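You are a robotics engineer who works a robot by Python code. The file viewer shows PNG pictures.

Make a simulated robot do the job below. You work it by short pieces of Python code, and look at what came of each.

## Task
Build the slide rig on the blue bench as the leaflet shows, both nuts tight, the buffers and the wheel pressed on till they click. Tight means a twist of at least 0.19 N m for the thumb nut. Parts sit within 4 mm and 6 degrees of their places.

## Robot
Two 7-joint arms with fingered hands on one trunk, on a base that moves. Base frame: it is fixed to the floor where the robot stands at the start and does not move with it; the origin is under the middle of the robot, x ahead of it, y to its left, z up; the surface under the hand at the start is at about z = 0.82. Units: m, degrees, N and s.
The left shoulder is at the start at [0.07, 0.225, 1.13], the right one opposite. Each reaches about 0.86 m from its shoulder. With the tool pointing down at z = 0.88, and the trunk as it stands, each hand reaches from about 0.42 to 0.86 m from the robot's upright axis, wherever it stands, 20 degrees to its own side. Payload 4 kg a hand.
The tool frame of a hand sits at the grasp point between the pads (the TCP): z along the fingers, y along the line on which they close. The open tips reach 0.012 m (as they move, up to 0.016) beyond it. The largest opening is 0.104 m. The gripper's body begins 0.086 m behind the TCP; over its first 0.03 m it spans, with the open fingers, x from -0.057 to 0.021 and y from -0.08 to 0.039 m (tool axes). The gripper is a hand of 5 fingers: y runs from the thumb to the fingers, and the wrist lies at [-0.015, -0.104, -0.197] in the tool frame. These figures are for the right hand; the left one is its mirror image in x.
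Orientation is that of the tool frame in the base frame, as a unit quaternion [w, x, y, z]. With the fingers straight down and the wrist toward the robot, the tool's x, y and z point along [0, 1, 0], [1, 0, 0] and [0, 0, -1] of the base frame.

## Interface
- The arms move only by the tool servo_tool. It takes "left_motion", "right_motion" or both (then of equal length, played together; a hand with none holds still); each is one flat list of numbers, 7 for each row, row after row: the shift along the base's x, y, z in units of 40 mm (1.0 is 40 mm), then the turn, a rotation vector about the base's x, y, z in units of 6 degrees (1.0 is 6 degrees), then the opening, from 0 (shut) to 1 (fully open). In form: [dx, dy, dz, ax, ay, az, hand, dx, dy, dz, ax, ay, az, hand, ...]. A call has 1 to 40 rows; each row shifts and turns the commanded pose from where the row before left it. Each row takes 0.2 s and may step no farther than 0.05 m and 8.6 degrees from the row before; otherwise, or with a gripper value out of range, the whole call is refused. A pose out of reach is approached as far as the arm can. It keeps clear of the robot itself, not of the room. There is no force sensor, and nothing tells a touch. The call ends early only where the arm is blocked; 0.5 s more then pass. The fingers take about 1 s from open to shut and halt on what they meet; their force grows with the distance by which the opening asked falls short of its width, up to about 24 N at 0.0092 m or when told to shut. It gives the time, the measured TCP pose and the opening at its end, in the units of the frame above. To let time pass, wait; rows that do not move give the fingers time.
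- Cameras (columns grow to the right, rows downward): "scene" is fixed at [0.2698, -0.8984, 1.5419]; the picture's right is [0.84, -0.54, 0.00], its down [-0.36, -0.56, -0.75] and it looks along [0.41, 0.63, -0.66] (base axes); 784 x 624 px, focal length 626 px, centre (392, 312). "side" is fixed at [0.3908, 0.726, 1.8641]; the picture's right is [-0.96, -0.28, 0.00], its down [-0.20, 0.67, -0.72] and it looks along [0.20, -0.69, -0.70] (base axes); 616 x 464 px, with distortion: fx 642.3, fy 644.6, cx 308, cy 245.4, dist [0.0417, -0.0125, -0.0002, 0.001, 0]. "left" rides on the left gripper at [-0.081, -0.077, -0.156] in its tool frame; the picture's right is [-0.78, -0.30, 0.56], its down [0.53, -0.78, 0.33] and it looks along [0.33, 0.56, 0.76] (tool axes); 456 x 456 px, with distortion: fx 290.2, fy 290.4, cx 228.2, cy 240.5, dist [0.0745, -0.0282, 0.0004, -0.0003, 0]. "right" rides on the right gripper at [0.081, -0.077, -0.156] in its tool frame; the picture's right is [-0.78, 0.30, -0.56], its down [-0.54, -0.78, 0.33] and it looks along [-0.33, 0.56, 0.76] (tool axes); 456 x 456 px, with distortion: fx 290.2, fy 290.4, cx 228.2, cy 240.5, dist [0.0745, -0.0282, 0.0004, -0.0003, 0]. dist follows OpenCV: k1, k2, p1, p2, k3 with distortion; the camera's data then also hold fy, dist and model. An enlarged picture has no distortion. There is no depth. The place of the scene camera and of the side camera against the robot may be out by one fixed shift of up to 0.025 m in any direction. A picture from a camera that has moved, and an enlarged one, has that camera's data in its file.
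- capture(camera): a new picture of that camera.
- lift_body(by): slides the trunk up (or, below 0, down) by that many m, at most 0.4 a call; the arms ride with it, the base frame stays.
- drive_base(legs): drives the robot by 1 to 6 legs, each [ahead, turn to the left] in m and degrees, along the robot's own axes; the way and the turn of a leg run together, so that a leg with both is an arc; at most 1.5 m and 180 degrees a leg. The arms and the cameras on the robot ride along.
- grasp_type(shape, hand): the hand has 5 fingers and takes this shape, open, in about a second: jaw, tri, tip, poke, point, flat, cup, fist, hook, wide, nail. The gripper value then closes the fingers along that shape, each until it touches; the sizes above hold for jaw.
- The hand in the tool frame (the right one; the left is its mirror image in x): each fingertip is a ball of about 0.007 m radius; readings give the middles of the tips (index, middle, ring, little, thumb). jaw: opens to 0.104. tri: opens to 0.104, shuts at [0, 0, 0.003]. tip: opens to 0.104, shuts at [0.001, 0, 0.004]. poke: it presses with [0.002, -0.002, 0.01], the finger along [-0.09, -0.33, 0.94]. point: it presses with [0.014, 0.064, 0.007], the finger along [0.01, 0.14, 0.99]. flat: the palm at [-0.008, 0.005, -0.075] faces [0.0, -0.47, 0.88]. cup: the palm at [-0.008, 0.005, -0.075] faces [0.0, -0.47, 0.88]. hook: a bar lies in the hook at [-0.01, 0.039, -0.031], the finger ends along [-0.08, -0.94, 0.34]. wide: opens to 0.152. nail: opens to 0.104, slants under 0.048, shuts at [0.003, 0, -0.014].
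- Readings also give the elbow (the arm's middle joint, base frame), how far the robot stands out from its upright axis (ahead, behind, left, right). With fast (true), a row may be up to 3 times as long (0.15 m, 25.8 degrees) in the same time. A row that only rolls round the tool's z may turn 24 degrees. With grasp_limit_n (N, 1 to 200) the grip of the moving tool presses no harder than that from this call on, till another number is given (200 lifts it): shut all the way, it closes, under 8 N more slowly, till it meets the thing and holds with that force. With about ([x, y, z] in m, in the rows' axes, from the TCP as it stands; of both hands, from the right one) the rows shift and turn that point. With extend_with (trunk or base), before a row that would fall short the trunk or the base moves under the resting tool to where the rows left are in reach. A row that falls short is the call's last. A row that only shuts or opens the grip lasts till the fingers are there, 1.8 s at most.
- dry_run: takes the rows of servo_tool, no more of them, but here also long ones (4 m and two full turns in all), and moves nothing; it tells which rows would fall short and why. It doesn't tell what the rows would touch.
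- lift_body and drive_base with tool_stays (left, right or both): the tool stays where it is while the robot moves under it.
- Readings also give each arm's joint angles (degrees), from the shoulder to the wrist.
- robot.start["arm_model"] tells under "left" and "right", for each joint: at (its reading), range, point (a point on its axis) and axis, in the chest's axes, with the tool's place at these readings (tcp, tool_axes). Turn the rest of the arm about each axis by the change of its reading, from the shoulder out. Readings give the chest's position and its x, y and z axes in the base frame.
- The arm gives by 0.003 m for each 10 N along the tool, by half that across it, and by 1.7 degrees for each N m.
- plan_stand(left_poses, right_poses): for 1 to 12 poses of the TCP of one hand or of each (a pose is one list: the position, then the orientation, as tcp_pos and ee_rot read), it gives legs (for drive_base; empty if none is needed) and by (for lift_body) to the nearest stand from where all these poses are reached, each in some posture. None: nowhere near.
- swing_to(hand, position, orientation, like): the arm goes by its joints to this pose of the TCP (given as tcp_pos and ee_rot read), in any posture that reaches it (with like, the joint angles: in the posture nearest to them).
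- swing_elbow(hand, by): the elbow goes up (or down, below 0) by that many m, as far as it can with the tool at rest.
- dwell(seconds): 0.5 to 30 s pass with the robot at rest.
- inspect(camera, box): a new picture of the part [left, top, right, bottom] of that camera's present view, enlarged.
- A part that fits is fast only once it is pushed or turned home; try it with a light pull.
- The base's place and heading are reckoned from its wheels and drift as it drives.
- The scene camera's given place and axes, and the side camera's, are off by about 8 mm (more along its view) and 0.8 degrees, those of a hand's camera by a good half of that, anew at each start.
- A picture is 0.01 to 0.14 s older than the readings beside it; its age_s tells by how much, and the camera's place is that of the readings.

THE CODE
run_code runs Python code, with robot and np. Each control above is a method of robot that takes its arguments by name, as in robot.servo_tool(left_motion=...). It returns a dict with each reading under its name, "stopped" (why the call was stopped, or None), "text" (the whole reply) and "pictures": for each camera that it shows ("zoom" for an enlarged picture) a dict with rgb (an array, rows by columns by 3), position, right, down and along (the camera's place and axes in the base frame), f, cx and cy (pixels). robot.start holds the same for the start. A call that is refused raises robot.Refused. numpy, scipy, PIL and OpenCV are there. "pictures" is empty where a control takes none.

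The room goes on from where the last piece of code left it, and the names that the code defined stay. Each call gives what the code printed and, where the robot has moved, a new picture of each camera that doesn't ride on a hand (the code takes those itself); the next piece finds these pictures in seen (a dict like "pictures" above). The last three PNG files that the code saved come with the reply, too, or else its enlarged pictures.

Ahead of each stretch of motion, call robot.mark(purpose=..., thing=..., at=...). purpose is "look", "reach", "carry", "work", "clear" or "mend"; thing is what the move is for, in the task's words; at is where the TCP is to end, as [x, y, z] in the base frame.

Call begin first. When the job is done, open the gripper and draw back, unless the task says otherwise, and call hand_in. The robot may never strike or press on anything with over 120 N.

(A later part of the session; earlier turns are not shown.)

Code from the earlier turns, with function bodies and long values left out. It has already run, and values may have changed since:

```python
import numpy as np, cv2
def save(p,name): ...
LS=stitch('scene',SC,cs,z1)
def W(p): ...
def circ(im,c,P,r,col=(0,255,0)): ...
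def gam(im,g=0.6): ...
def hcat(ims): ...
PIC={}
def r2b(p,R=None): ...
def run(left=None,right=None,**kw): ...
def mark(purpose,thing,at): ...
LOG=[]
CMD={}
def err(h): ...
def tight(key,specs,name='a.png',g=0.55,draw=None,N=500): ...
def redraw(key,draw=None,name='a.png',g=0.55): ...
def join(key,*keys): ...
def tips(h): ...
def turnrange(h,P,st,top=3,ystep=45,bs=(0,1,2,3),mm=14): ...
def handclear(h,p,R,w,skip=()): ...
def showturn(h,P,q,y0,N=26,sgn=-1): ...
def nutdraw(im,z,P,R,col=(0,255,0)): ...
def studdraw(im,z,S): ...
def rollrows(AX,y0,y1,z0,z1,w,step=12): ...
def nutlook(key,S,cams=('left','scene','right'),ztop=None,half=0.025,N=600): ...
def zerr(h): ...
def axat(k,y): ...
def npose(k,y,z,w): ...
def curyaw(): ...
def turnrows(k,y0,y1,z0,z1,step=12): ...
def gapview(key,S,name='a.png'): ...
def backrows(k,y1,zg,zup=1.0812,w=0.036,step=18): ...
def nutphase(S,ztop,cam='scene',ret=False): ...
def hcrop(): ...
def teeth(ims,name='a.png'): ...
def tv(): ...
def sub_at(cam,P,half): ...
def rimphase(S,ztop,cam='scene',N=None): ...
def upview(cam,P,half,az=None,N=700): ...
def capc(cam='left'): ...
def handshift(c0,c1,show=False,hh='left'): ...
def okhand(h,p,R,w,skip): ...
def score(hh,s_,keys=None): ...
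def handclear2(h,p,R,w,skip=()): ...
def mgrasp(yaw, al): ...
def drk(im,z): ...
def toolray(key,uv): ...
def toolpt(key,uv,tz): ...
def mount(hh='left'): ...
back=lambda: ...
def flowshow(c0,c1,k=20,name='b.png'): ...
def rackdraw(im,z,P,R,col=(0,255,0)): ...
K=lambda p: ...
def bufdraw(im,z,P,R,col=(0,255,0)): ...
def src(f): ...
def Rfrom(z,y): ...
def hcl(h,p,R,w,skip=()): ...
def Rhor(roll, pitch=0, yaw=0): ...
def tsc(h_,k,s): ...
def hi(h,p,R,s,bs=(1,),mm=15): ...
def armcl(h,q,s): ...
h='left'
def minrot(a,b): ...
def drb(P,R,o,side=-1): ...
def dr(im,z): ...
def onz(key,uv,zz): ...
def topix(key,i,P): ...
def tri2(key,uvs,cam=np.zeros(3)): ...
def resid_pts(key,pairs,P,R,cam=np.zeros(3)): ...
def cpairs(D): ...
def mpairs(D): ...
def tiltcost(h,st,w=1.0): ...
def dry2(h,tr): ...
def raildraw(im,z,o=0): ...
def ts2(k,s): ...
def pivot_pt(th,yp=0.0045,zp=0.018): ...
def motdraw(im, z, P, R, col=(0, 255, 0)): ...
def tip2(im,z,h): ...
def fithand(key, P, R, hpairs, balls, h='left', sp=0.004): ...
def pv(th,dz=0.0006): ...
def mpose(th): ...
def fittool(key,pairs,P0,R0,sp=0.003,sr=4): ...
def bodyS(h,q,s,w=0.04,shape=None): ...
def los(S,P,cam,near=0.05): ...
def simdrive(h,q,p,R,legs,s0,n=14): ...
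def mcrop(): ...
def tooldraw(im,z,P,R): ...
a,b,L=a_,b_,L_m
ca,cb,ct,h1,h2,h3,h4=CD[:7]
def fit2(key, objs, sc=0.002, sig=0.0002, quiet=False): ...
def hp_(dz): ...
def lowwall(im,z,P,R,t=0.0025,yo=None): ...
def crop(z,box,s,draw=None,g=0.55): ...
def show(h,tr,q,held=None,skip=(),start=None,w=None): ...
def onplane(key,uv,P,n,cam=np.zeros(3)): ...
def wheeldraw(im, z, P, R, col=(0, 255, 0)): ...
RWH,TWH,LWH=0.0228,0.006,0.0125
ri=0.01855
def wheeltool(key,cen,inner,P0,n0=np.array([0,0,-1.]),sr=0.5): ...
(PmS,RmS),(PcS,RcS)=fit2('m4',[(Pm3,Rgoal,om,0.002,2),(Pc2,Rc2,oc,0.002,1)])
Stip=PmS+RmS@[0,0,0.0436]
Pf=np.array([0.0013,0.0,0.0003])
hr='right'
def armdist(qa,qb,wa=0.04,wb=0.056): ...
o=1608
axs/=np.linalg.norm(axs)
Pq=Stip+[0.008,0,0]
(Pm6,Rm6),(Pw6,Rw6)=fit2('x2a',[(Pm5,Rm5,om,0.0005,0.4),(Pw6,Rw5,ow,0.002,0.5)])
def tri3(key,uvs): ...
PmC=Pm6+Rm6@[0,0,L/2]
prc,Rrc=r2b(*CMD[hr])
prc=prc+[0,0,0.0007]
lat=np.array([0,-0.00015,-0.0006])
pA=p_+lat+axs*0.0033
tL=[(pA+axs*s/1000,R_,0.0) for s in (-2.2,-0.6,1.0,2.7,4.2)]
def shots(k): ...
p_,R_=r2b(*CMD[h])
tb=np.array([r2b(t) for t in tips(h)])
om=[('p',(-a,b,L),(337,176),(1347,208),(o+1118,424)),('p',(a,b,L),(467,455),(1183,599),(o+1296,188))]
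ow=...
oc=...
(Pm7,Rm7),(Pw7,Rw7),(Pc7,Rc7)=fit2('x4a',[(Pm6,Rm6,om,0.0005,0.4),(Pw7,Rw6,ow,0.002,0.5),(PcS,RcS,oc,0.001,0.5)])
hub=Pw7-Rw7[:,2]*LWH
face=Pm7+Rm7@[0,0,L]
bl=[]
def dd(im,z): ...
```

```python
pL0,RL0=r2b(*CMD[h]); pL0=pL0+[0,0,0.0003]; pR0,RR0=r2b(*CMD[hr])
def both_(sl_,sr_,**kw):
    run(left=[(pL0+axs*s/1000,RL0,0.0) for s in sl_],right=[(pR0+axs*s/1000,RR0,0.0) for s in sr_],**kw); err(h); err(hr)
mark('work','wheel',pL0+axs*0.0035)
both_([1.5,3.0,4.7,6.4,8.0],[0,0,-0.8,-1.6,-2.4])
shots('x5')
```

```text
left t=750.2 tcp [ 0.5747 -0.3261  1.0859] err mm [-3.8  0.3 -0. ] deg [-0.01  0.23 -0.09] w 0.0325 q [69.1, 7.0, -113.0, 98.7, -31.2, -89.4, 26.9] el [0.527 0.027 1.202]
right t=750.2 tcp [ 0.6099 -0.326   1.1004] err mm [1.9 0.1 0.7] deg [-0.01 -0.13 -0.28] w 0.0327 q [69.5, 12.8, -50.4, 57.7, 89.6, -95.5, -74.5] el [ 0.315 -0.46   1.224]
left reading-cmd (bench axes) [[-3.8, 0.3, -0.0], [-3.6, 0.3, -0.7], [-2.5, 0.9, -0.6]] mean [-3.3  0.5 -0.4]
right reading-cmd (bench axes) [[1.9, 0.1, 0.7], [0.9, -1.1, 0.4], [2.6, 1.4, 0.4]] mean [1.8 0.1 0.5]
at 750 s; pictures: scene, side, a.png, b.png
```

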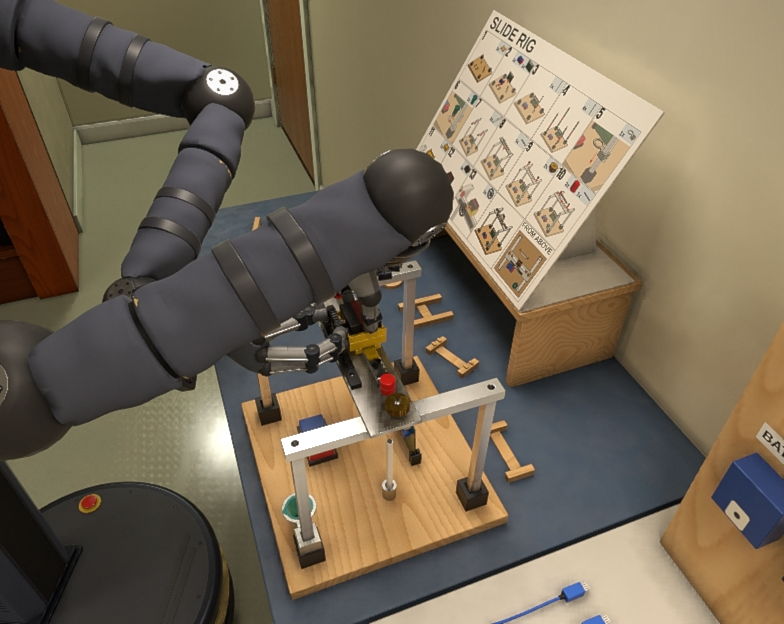

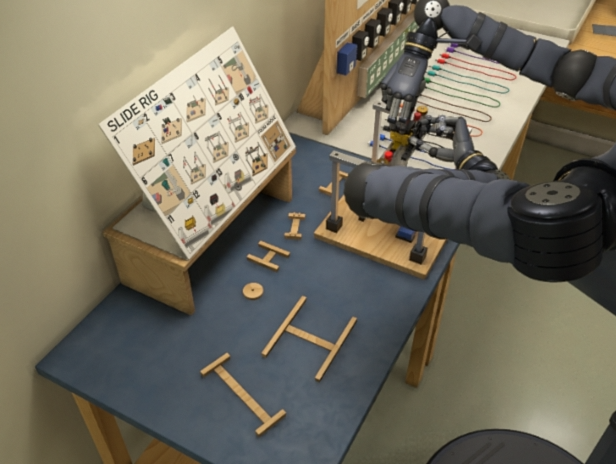

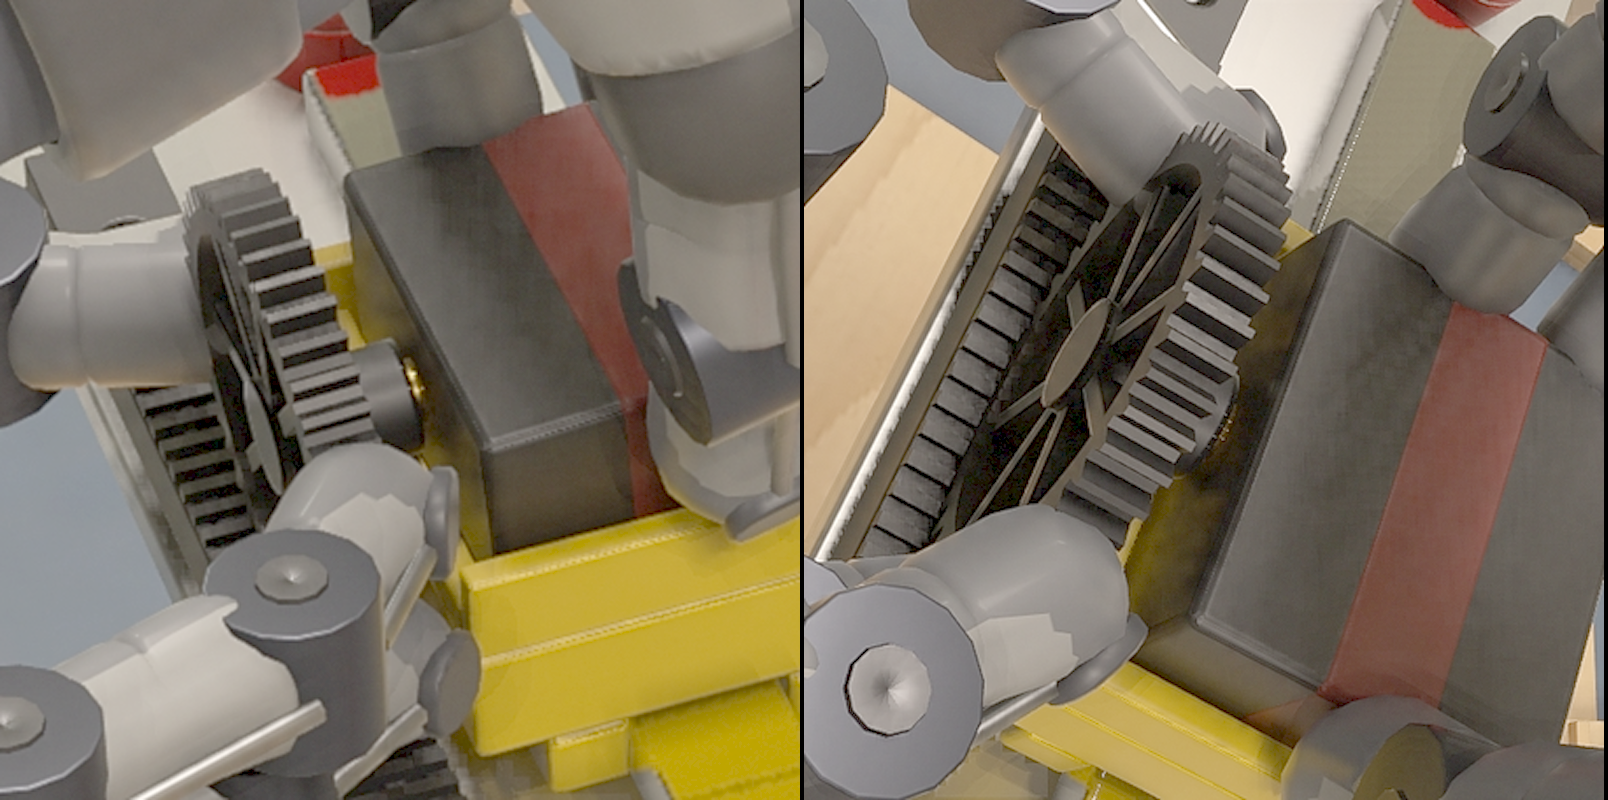

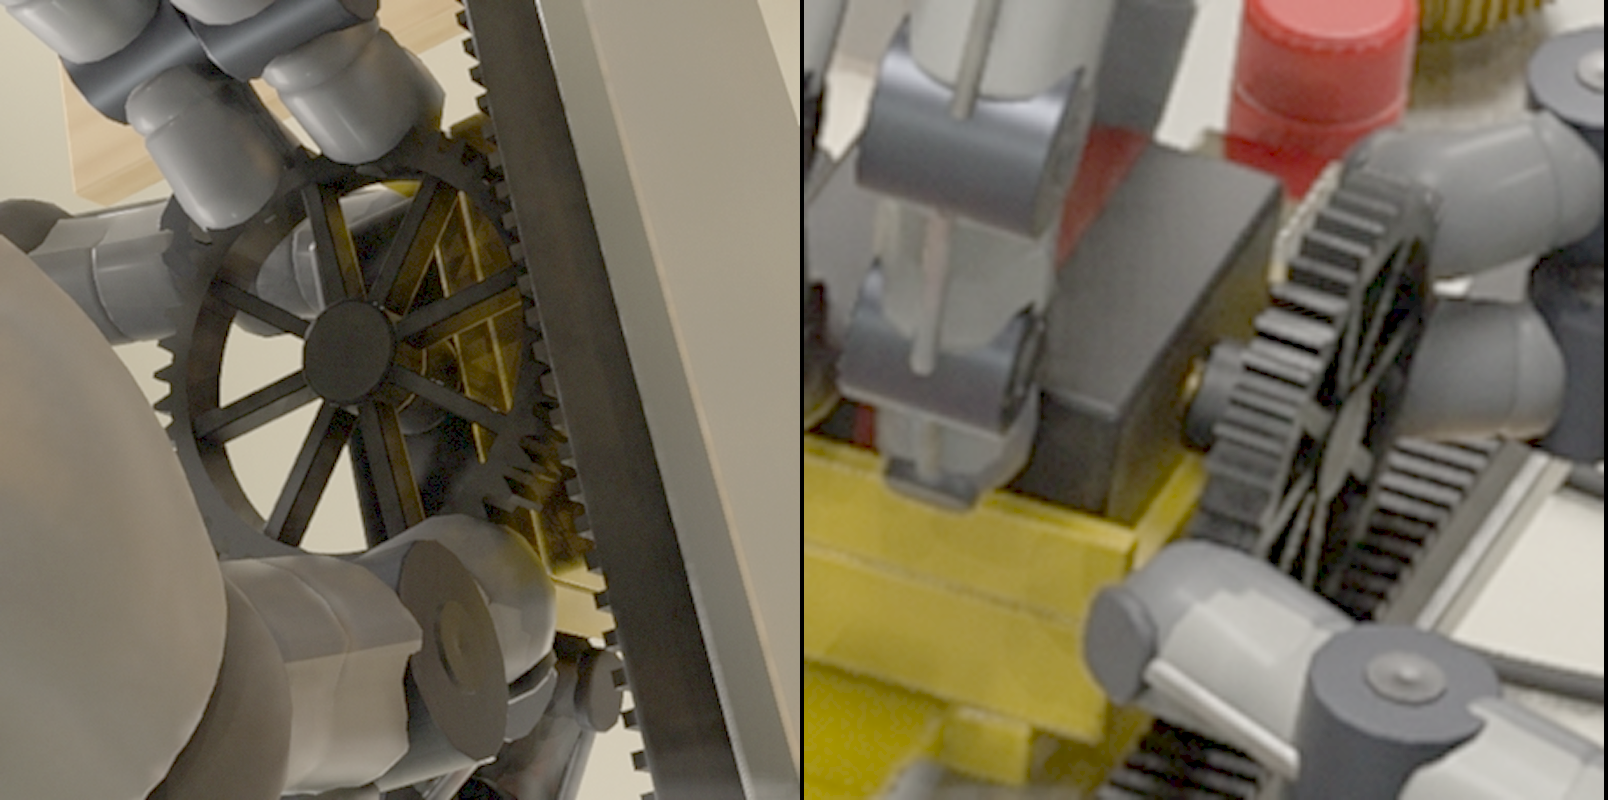

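```python
def gapshot():
    ims=[]
    for cam in ('scene','side','right'):
        tight('tmp',[(cam,Stip+[0.006,0,0],0.014)],name='c.png',N=520,g=0.42); ims.append(gam(PIC['tmp'][0][0]['rgb'],0.42))
    return hcat(ims)
g1=gapshot()
both_([9.4,10.8],[-3.5,-4.6])
g2=gapshot()
shots('x6'); save(np.vstack([g1,g2]),'c.png')
```

```text
left t=751.1 tcp [ 0.5753 -0.3265  1.0857] err mm [-6.  -0.1 -0.2] deg [-0.01  0.23 -0.09] w 0.0325 q [69.1, 7.0, -112.9, 98.6, -31.2, -89.2, 26.9] el [0.527 0.027 1.202]
right t=751.1 tcp [ 0.6097 -0.325   1.1011] err mm [3.8 1.2 1.4] deg [-0.09 -0.49 -0.51] w 0.0328 q [69.3, 13.2, -50.3, 58.7, 89.6, -95.3, -74.1] el [ 0.315 -0.459  1.222]
left reading-cmd (bench axes) [[-6.0, 0.0, -0.2], [-5.8, 0.1, -0.8], [-5.0, 0.3, -0.3]] mean [-5.6  0.1 -0.5]
right reading-cmd (bench axes) [[3.9, 1.1, 1.4], [2.7, -1.8, 1.1], [3.6, 1.5, 1.6]] mean [3.4 0.2 1.4]
at 751 s; pictures: scene, side, a.png, b.png, c.png
```

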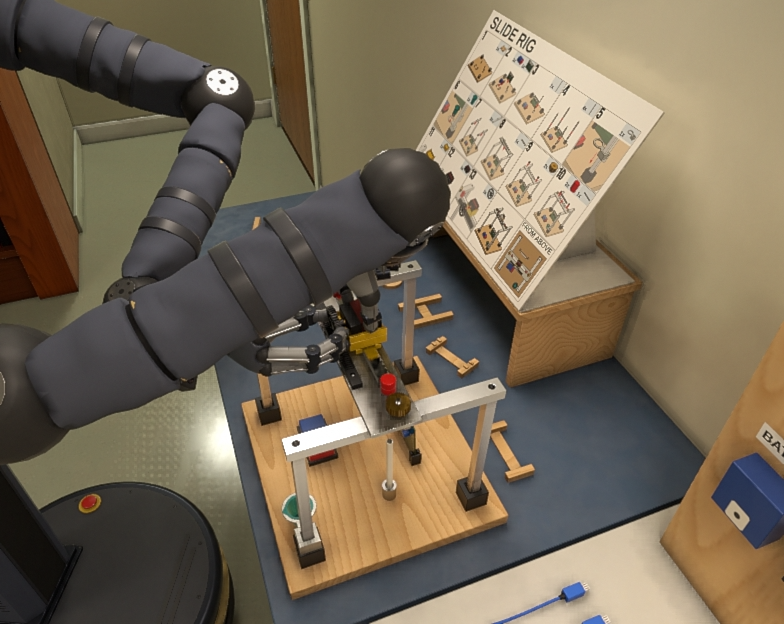

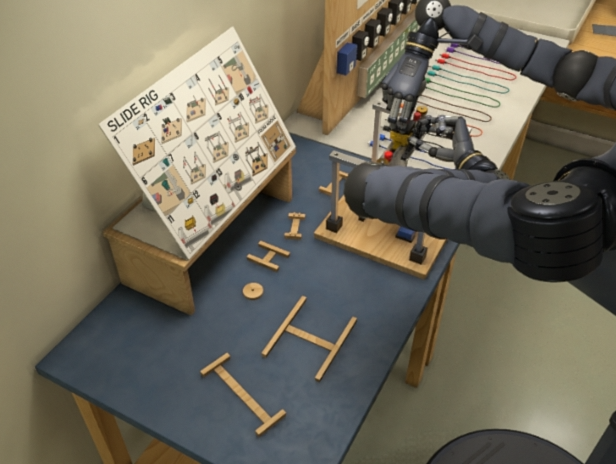

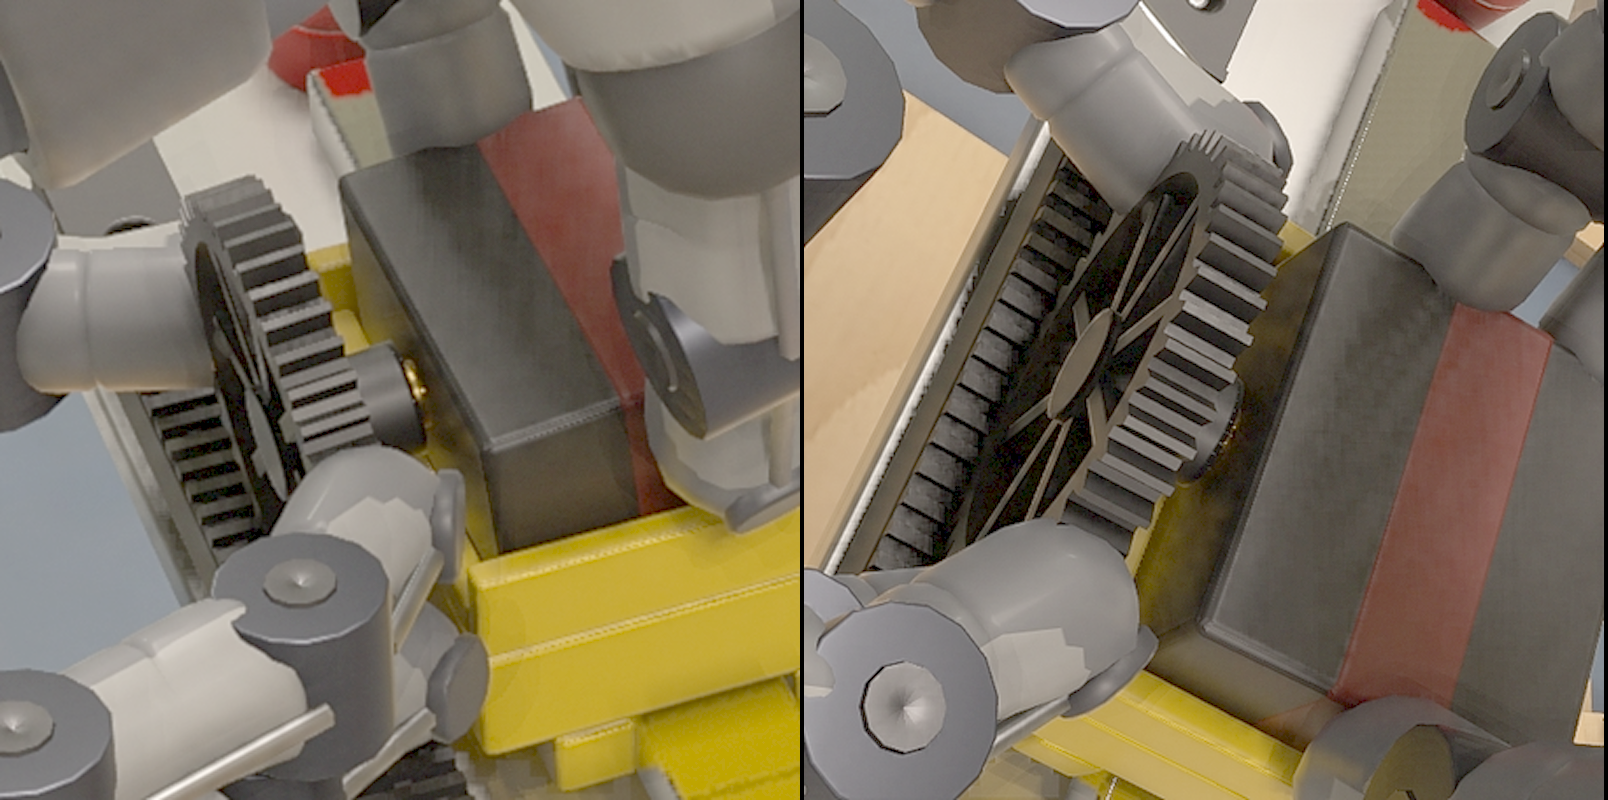

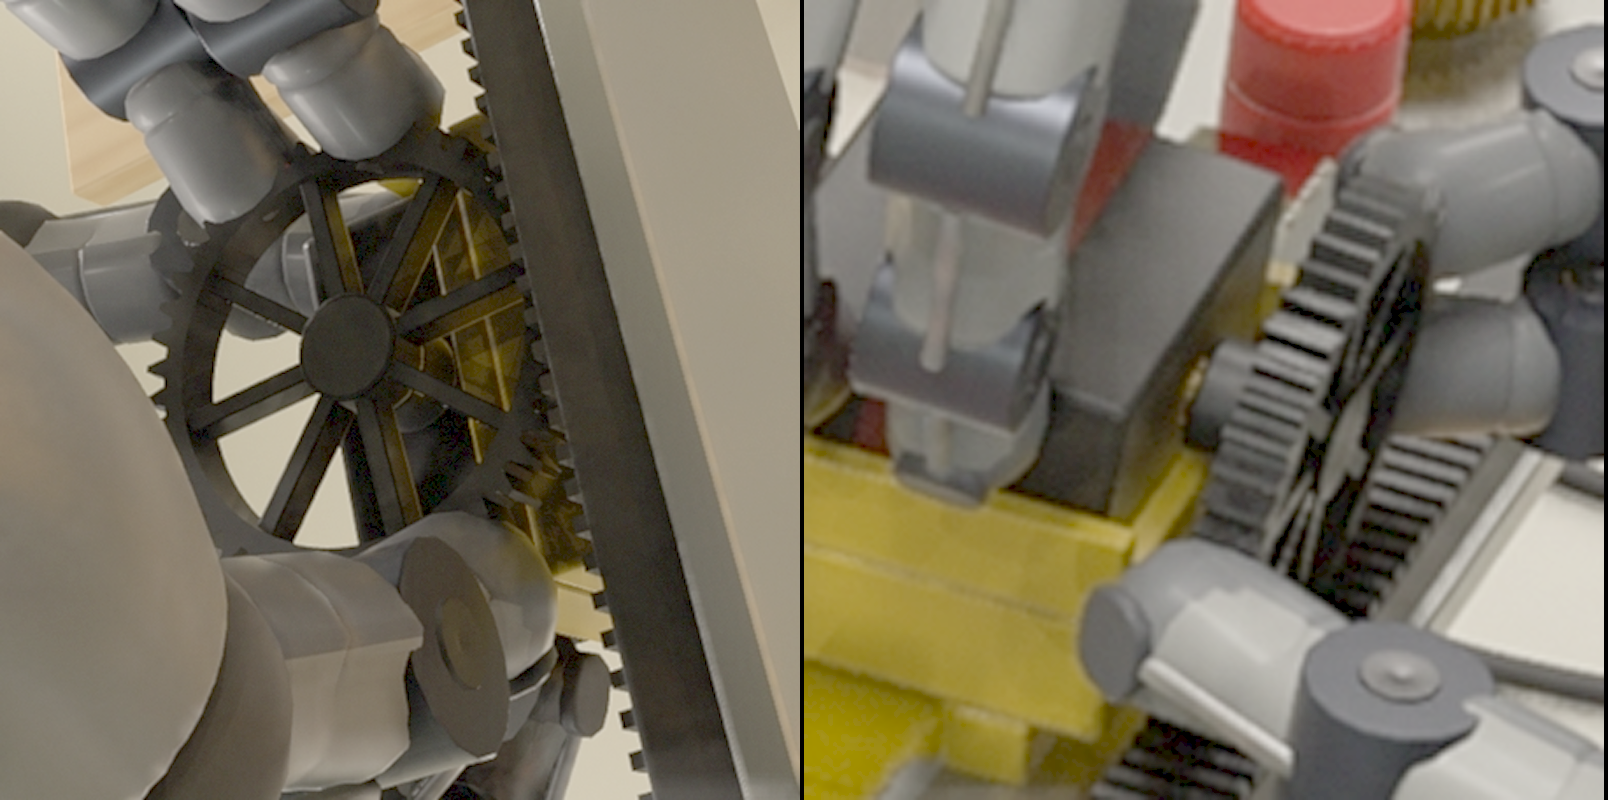

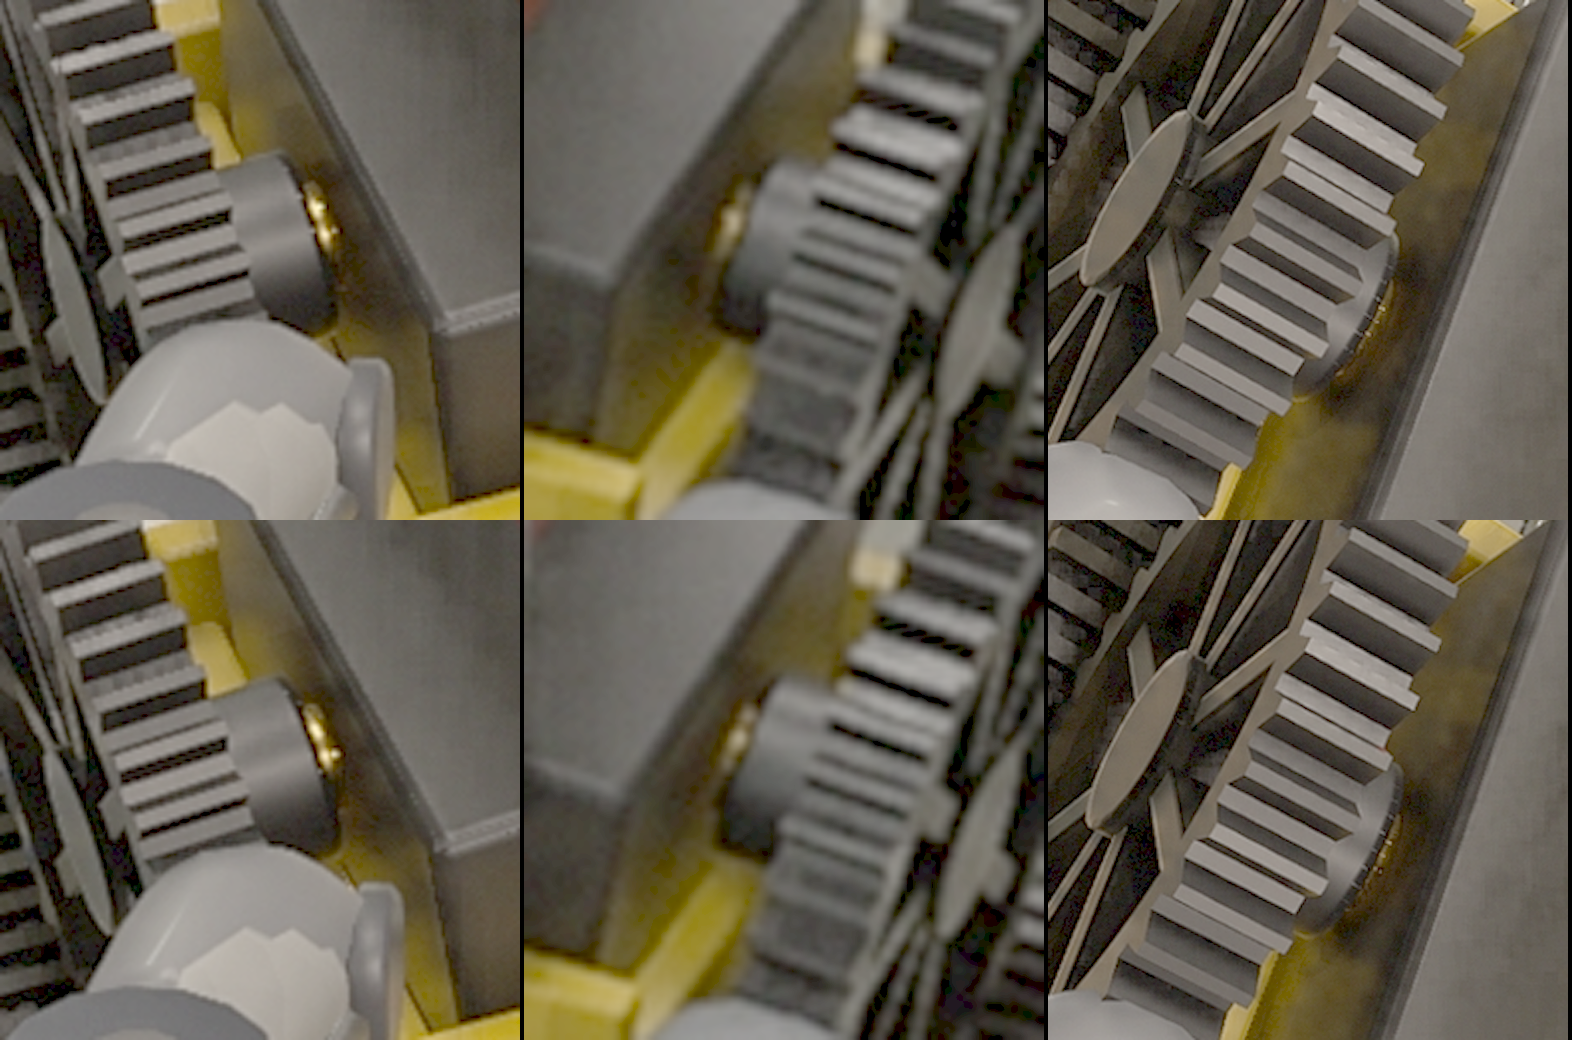

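```python
mark('work','wheel',pL0+axs*0.003)
both_([8.0,5.0,2.8,1.0],[-2.7,-0.8,0.2,0.8])
g3=gapshot()
shots('x7'); save(np.vstack([g1,g3]),'c.png')
```

```text
left t=752.3 tcp [ 0.572  -0.3257  1.0868] err mm [0.4 0.6 0.9] deg [-0.06 -0.09  0.01] w 0.0323 q [68.8, 6.9, -112.8, 98.9, -31.5, -89.9, 26.4] el [0.525 0.028 1.196]
right t=752.3 tcp [ 0.6091 -0.3262  1.0988] err mm [-2.1 -0.  -0.9] deg [ 0.06  0.22 -0.04] w 0.0324 q [69.7, 12.5, -50.5, 56.9, 89.6, -95.8, -74.8] el [ 0.316 -0.455  1.224]
left reading-cmd (bench axes) [[0.4, 0.6, 0.9], [0.9, 1.1, -0.7], [2.4, 1.4, 0.3]] mean [1.3 1.  0.1]
right reading-cmd (bench axes) [[-2.1, 0.0, -0.9], [-1.3, -0.4, 0.6], [-0.3, 0.9, -0.5]] mean [-1.2  0.2 -0.3]
at 752 s; pictures: scene, side, a.png, b.png, c.png
```

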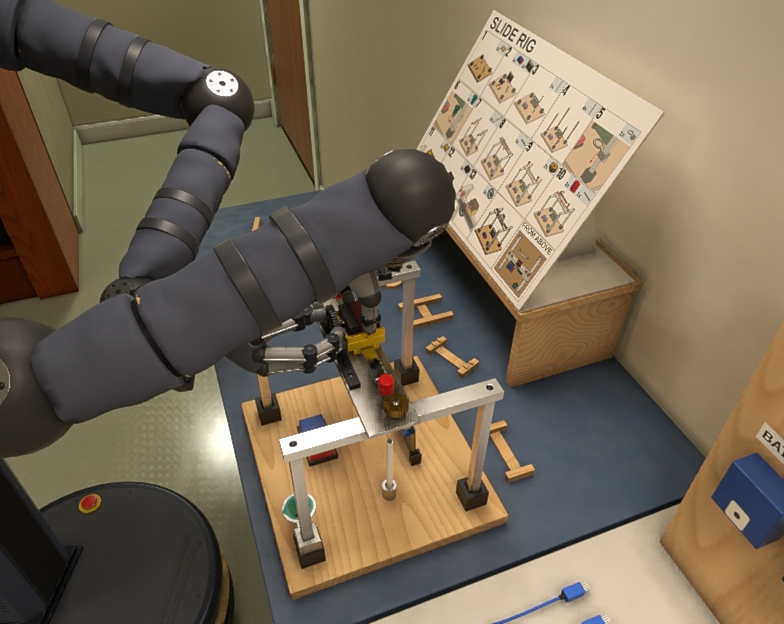

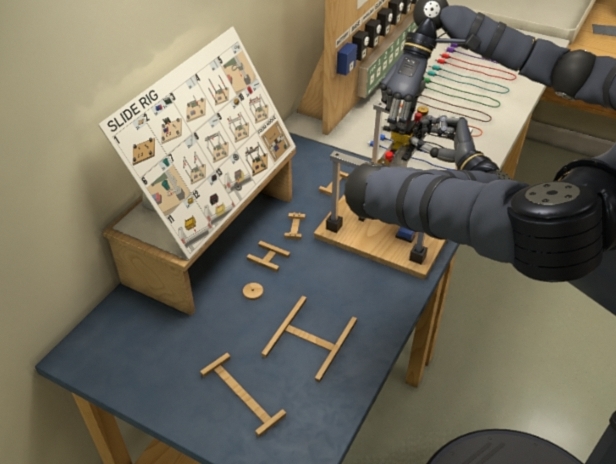

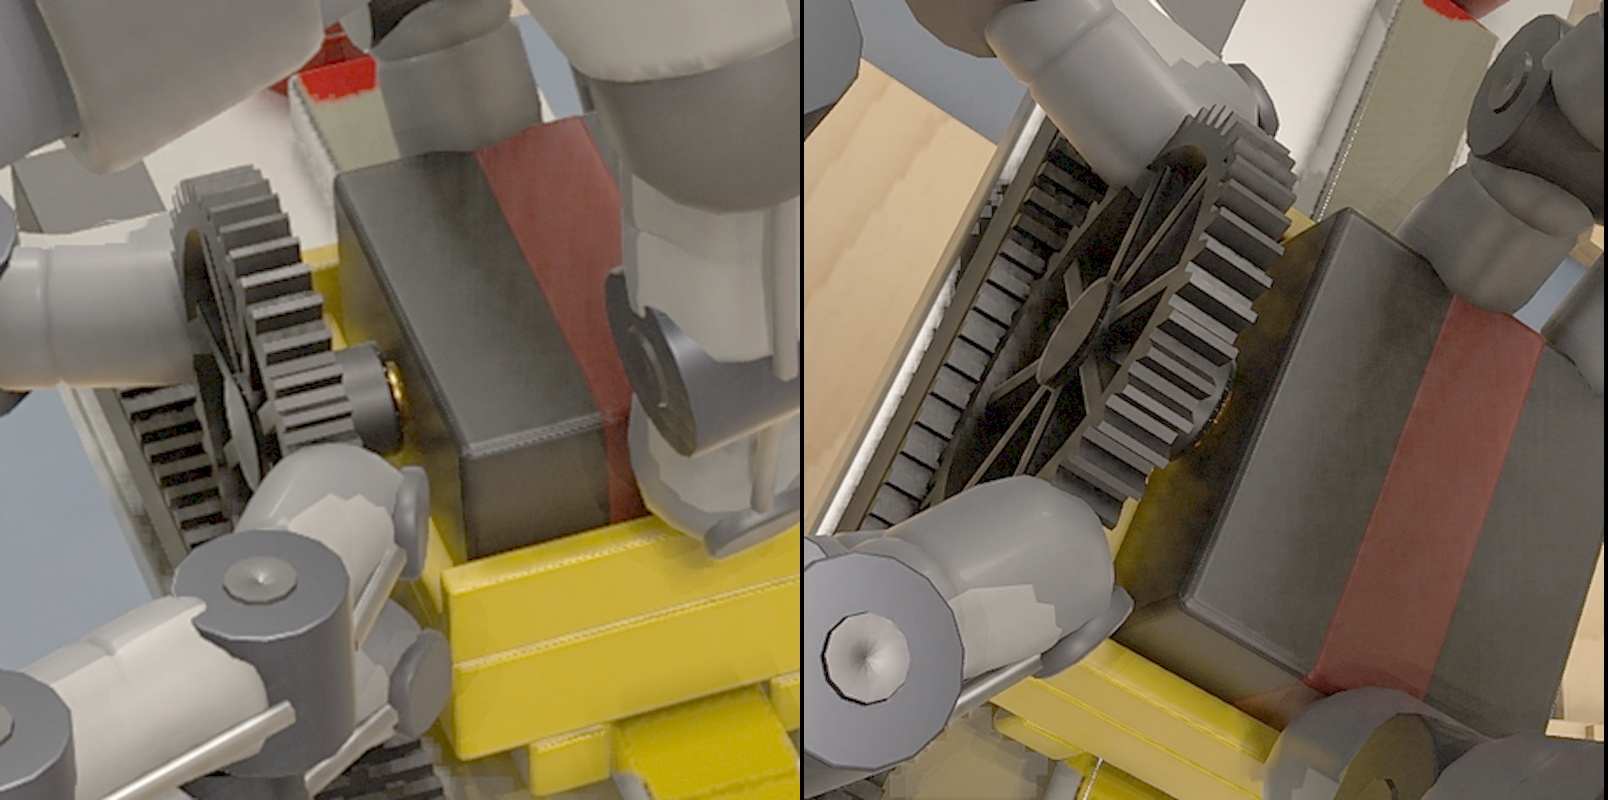

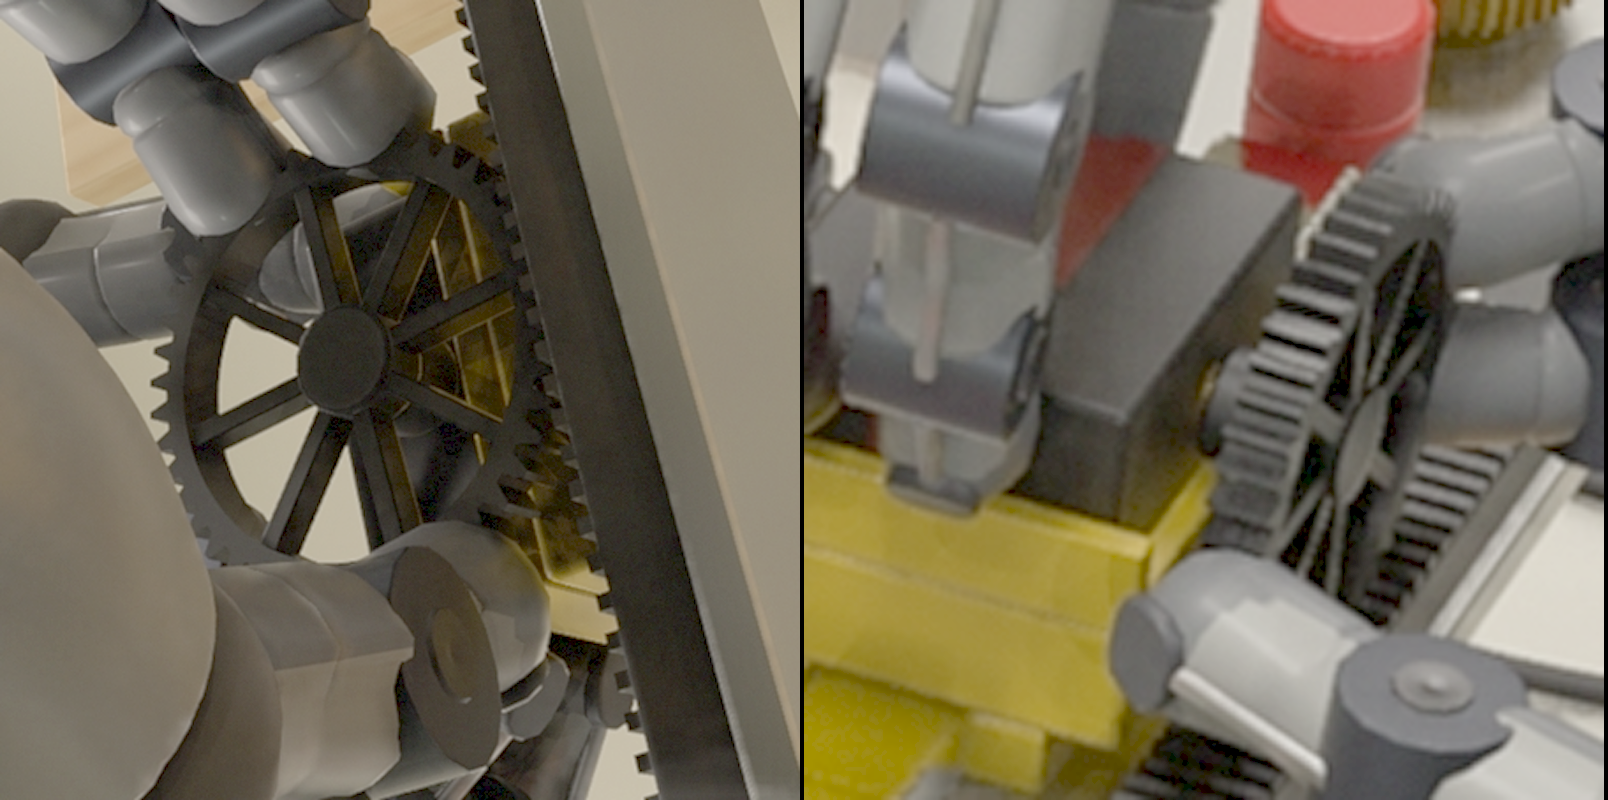

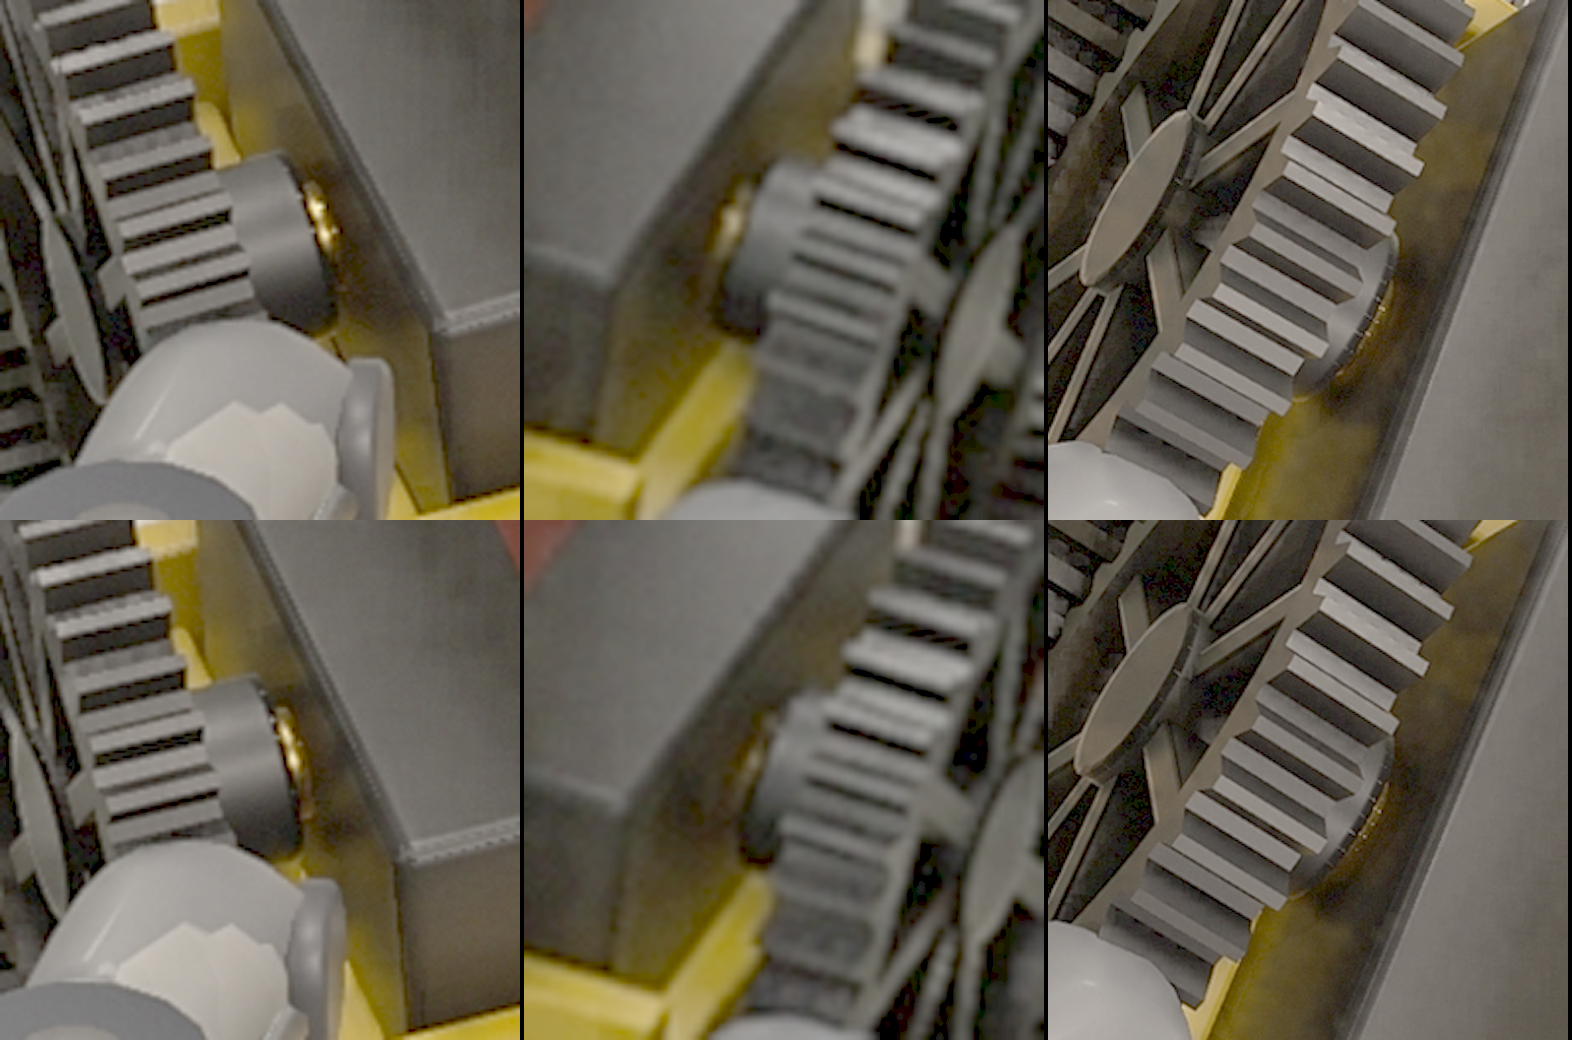

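```python
join('x7a','x7','x7r')
om=[('p',(-a,b,L),(333,177),(1346,205),(o+1124,424)),('p',(a,b,L),(461,459),(1178,601),(o+1302,186))]
ow=[('p',(0,0,0.0004),(o+343,358),(1073,332),(o+1366,462)),('c',(0,0,0),(0,0,1),ri,*[(o+x,y) for x,y in [(296,188),(209,288),(185,378),(193,446),(265,548),(500,432),(517,360),(508,274),(446,184)]])]
(Pm8,Rm8),(Pw8,Rw8)=fit2('x7a',[(Pm7,Rm7,om,0.001,0.8),(Pw7+axs*0.0025,Rw7,ow,0.002,1.5)])
hub=Pw8-Rw8[:,2]*LWH; face=Pm8+Rm8@[0,0,L]; print('hub end - motor face',(hub-face)*1000,'axes',Rw8[:,2].round(3),Rm8[:,2].round(3))
def dd(im,z):
    s=fit2.cam[z['cam']]; motdraw(im,z,Pm8-s,Rm8); wheeldraw(im,z,Pw8-s,Rw8)
redraw('x7',dd,name='a.png',g=0.4)
save(cv2.resize(LS[1230:1340,1690:1820],None,fx=8,fy=8,interpolation=cv2.INTER_CUBIC),'b.png')
print(type(LOG),len(LOG),LOG[-1] if len(str(LOG[-1]))<600 else str(LOG[-1])[:600])
```

```text
obj 0 [ 0.6228 -0.3257  1.0899] d [-0.5 -0.1 -0. ] [-0.1 -0.1 -0.1] sd [0.2 0.5 0.5] [0.4 0.7 0.3]
obj 1 [ 0.5732 -0.3247  1.0881] d [-1.   0.4 -0.4] [-0.   0.4  0.5] sd [0.3 0.5 0.5] [1.5 0.7 0.8]
cams [ 1.1  0.7  2.5 -1.8  0.9  0.7 -0.2  0.  -0.2] 
 res [ 0.1 -0.1 -0.  -0.2  0.1 -0.   0.   0.1 -0.1 -0.1  0.1  0.  -0.1 -0.   0.1  0.2  0.2  0.1  0.1  0.1  0.  -0.1 -0.2 -0.1 -0.2  0.2 -0.  -0.  -0.   0.1 -0.   0.1 -0.  -0.1 -0.1  0.2]
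hub end - motor face [-2.0138  0.4138 -1.3545] axes [-1.    -0.002 -0.003] [-1.     0.017 -0.01 ]
<class 'list'> 298 {'stopped': None, 'time': 752.3, 'left_tcp_pos': [0.4858, -0.4451, 1.0868], 'left_ee_rot': [0.132, 0.706, -0.033, 0.695], 'left_grip_width': 0.0323, 'left_shape': 'tri', 'left_fingertips': [[-0.0077, 0.0226, 0.0033], [0.0075, 0.0246, 0.0025], [0.0248, -0.0055, -0.0649], [0.037, -0.0062, -0.0703], [0.0, -0.0261, 0.0026]], 'left_joint angles': [68.8, 6.9, -112.8, 98.9, -31.5, -89.9, 26.4], 'left_elbow': [0.5205, -0.0901, 1.1964], 'right_tcp_pos': [0.5219, -0.454, 1.0988], 'right_ee_rot': [0.015, 0.12, 0.993, -0.001], 'right_grip_width': 0.0324, 'right_shape': 'tri', 'right_fingertips': [[0.0085,
at 752 s; pictures: a.png, b.png
```

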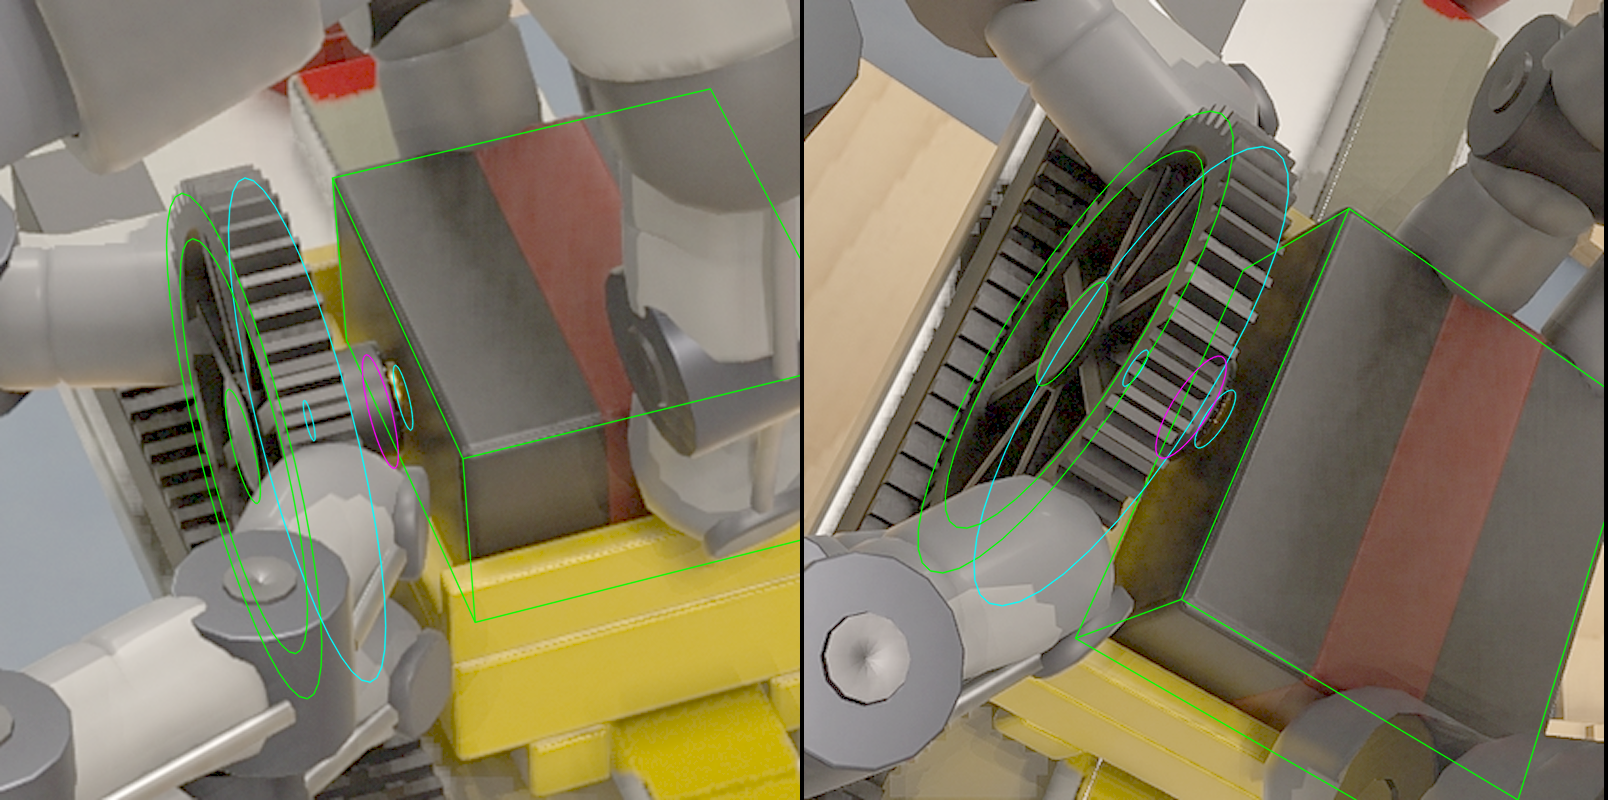

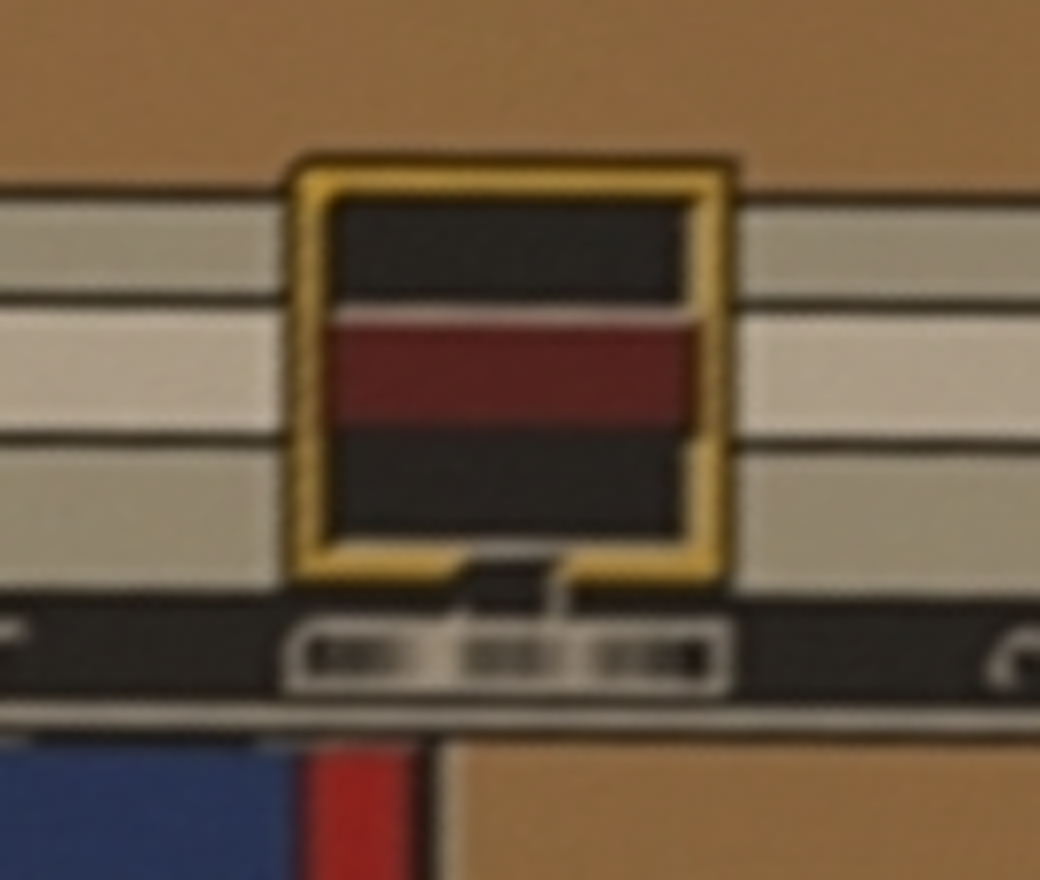

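```python
import linecache,re
ks=[k for k in linecache.cache if str(k).startswith('code')]
ks.sort(key=lambda k:int(re.sub(r'\D','',k) or 0))
print(len(ks),ks[:2],ks[-2:])
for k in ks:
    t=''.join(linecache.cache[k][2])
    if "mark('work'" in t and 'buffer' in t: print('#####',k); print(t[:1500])
```

```text
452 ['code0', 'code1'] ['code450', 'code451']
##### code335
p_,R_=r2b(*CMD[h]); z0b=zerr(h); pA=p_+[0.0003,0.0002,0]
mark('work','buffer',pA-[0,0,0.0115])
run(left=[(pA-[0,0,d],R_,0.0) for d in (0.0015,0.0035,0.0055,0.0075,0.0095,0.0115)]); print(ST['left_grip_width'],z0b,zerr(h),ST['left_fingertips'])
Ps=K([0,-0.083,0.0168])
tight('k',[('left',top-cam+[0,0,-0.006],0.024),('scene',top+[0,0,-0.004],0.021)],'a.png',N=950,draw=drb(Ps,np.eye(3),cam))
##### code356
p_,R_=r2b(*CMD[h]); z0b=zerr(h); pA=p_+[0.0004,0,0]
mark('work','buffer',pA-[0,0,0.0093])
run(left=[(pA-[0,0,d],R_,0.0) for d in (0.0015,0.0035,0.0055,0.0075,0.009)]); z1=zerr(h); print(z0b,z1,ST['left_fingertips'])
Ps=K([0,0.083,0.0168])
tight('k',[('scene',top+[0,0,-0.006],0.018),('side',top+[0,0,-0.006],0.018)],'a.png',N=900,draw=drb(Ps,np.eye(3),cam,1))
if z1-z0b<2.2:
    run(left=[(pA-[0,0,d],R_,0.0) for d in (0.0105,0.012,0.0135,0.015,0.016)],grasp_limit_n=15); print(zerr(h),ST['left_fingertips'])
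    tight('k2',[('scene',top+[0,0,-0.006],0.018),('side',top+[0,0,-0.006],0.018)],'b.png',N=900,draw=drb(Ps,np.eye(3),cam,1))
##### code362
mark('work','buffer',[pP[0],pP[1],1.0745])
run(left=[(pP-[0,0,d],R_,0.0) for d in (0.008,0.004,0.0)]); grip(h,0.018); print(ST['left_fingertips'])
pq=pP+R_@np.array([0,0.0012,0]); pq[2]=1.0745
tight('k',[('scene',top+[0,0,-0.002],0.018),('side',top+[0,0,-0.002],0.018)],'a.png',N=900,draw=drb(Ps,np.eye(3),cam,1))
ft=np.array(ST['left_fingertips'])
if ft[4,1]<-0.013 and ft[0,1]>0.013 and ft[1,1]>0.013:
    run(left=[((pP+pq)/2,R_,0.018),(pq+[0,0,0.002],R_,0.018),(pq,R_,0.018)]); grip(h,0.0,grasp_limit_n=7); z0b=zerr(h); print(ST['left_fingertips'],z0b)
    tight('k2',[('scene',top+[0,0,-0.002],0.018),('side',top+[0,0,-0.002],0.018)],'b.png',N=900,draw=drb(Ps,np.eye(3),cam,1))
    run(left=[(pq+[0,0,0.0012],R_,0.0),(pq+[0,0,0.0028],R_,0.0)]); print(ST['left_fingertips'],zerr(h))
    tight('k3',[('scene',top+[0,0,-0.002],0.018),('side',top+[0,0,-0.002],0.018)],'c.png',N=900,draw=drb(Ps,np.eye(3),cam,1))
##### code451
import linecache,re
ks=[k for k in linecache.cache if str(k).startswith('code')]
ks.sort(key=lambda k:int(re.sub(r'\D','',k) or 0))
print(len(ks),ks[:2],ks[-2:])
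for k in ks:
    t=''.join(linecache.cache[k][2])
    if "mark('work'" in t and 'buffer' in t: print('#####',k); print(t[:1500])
at 752 s; pictures: none, as the robot has not moved
```

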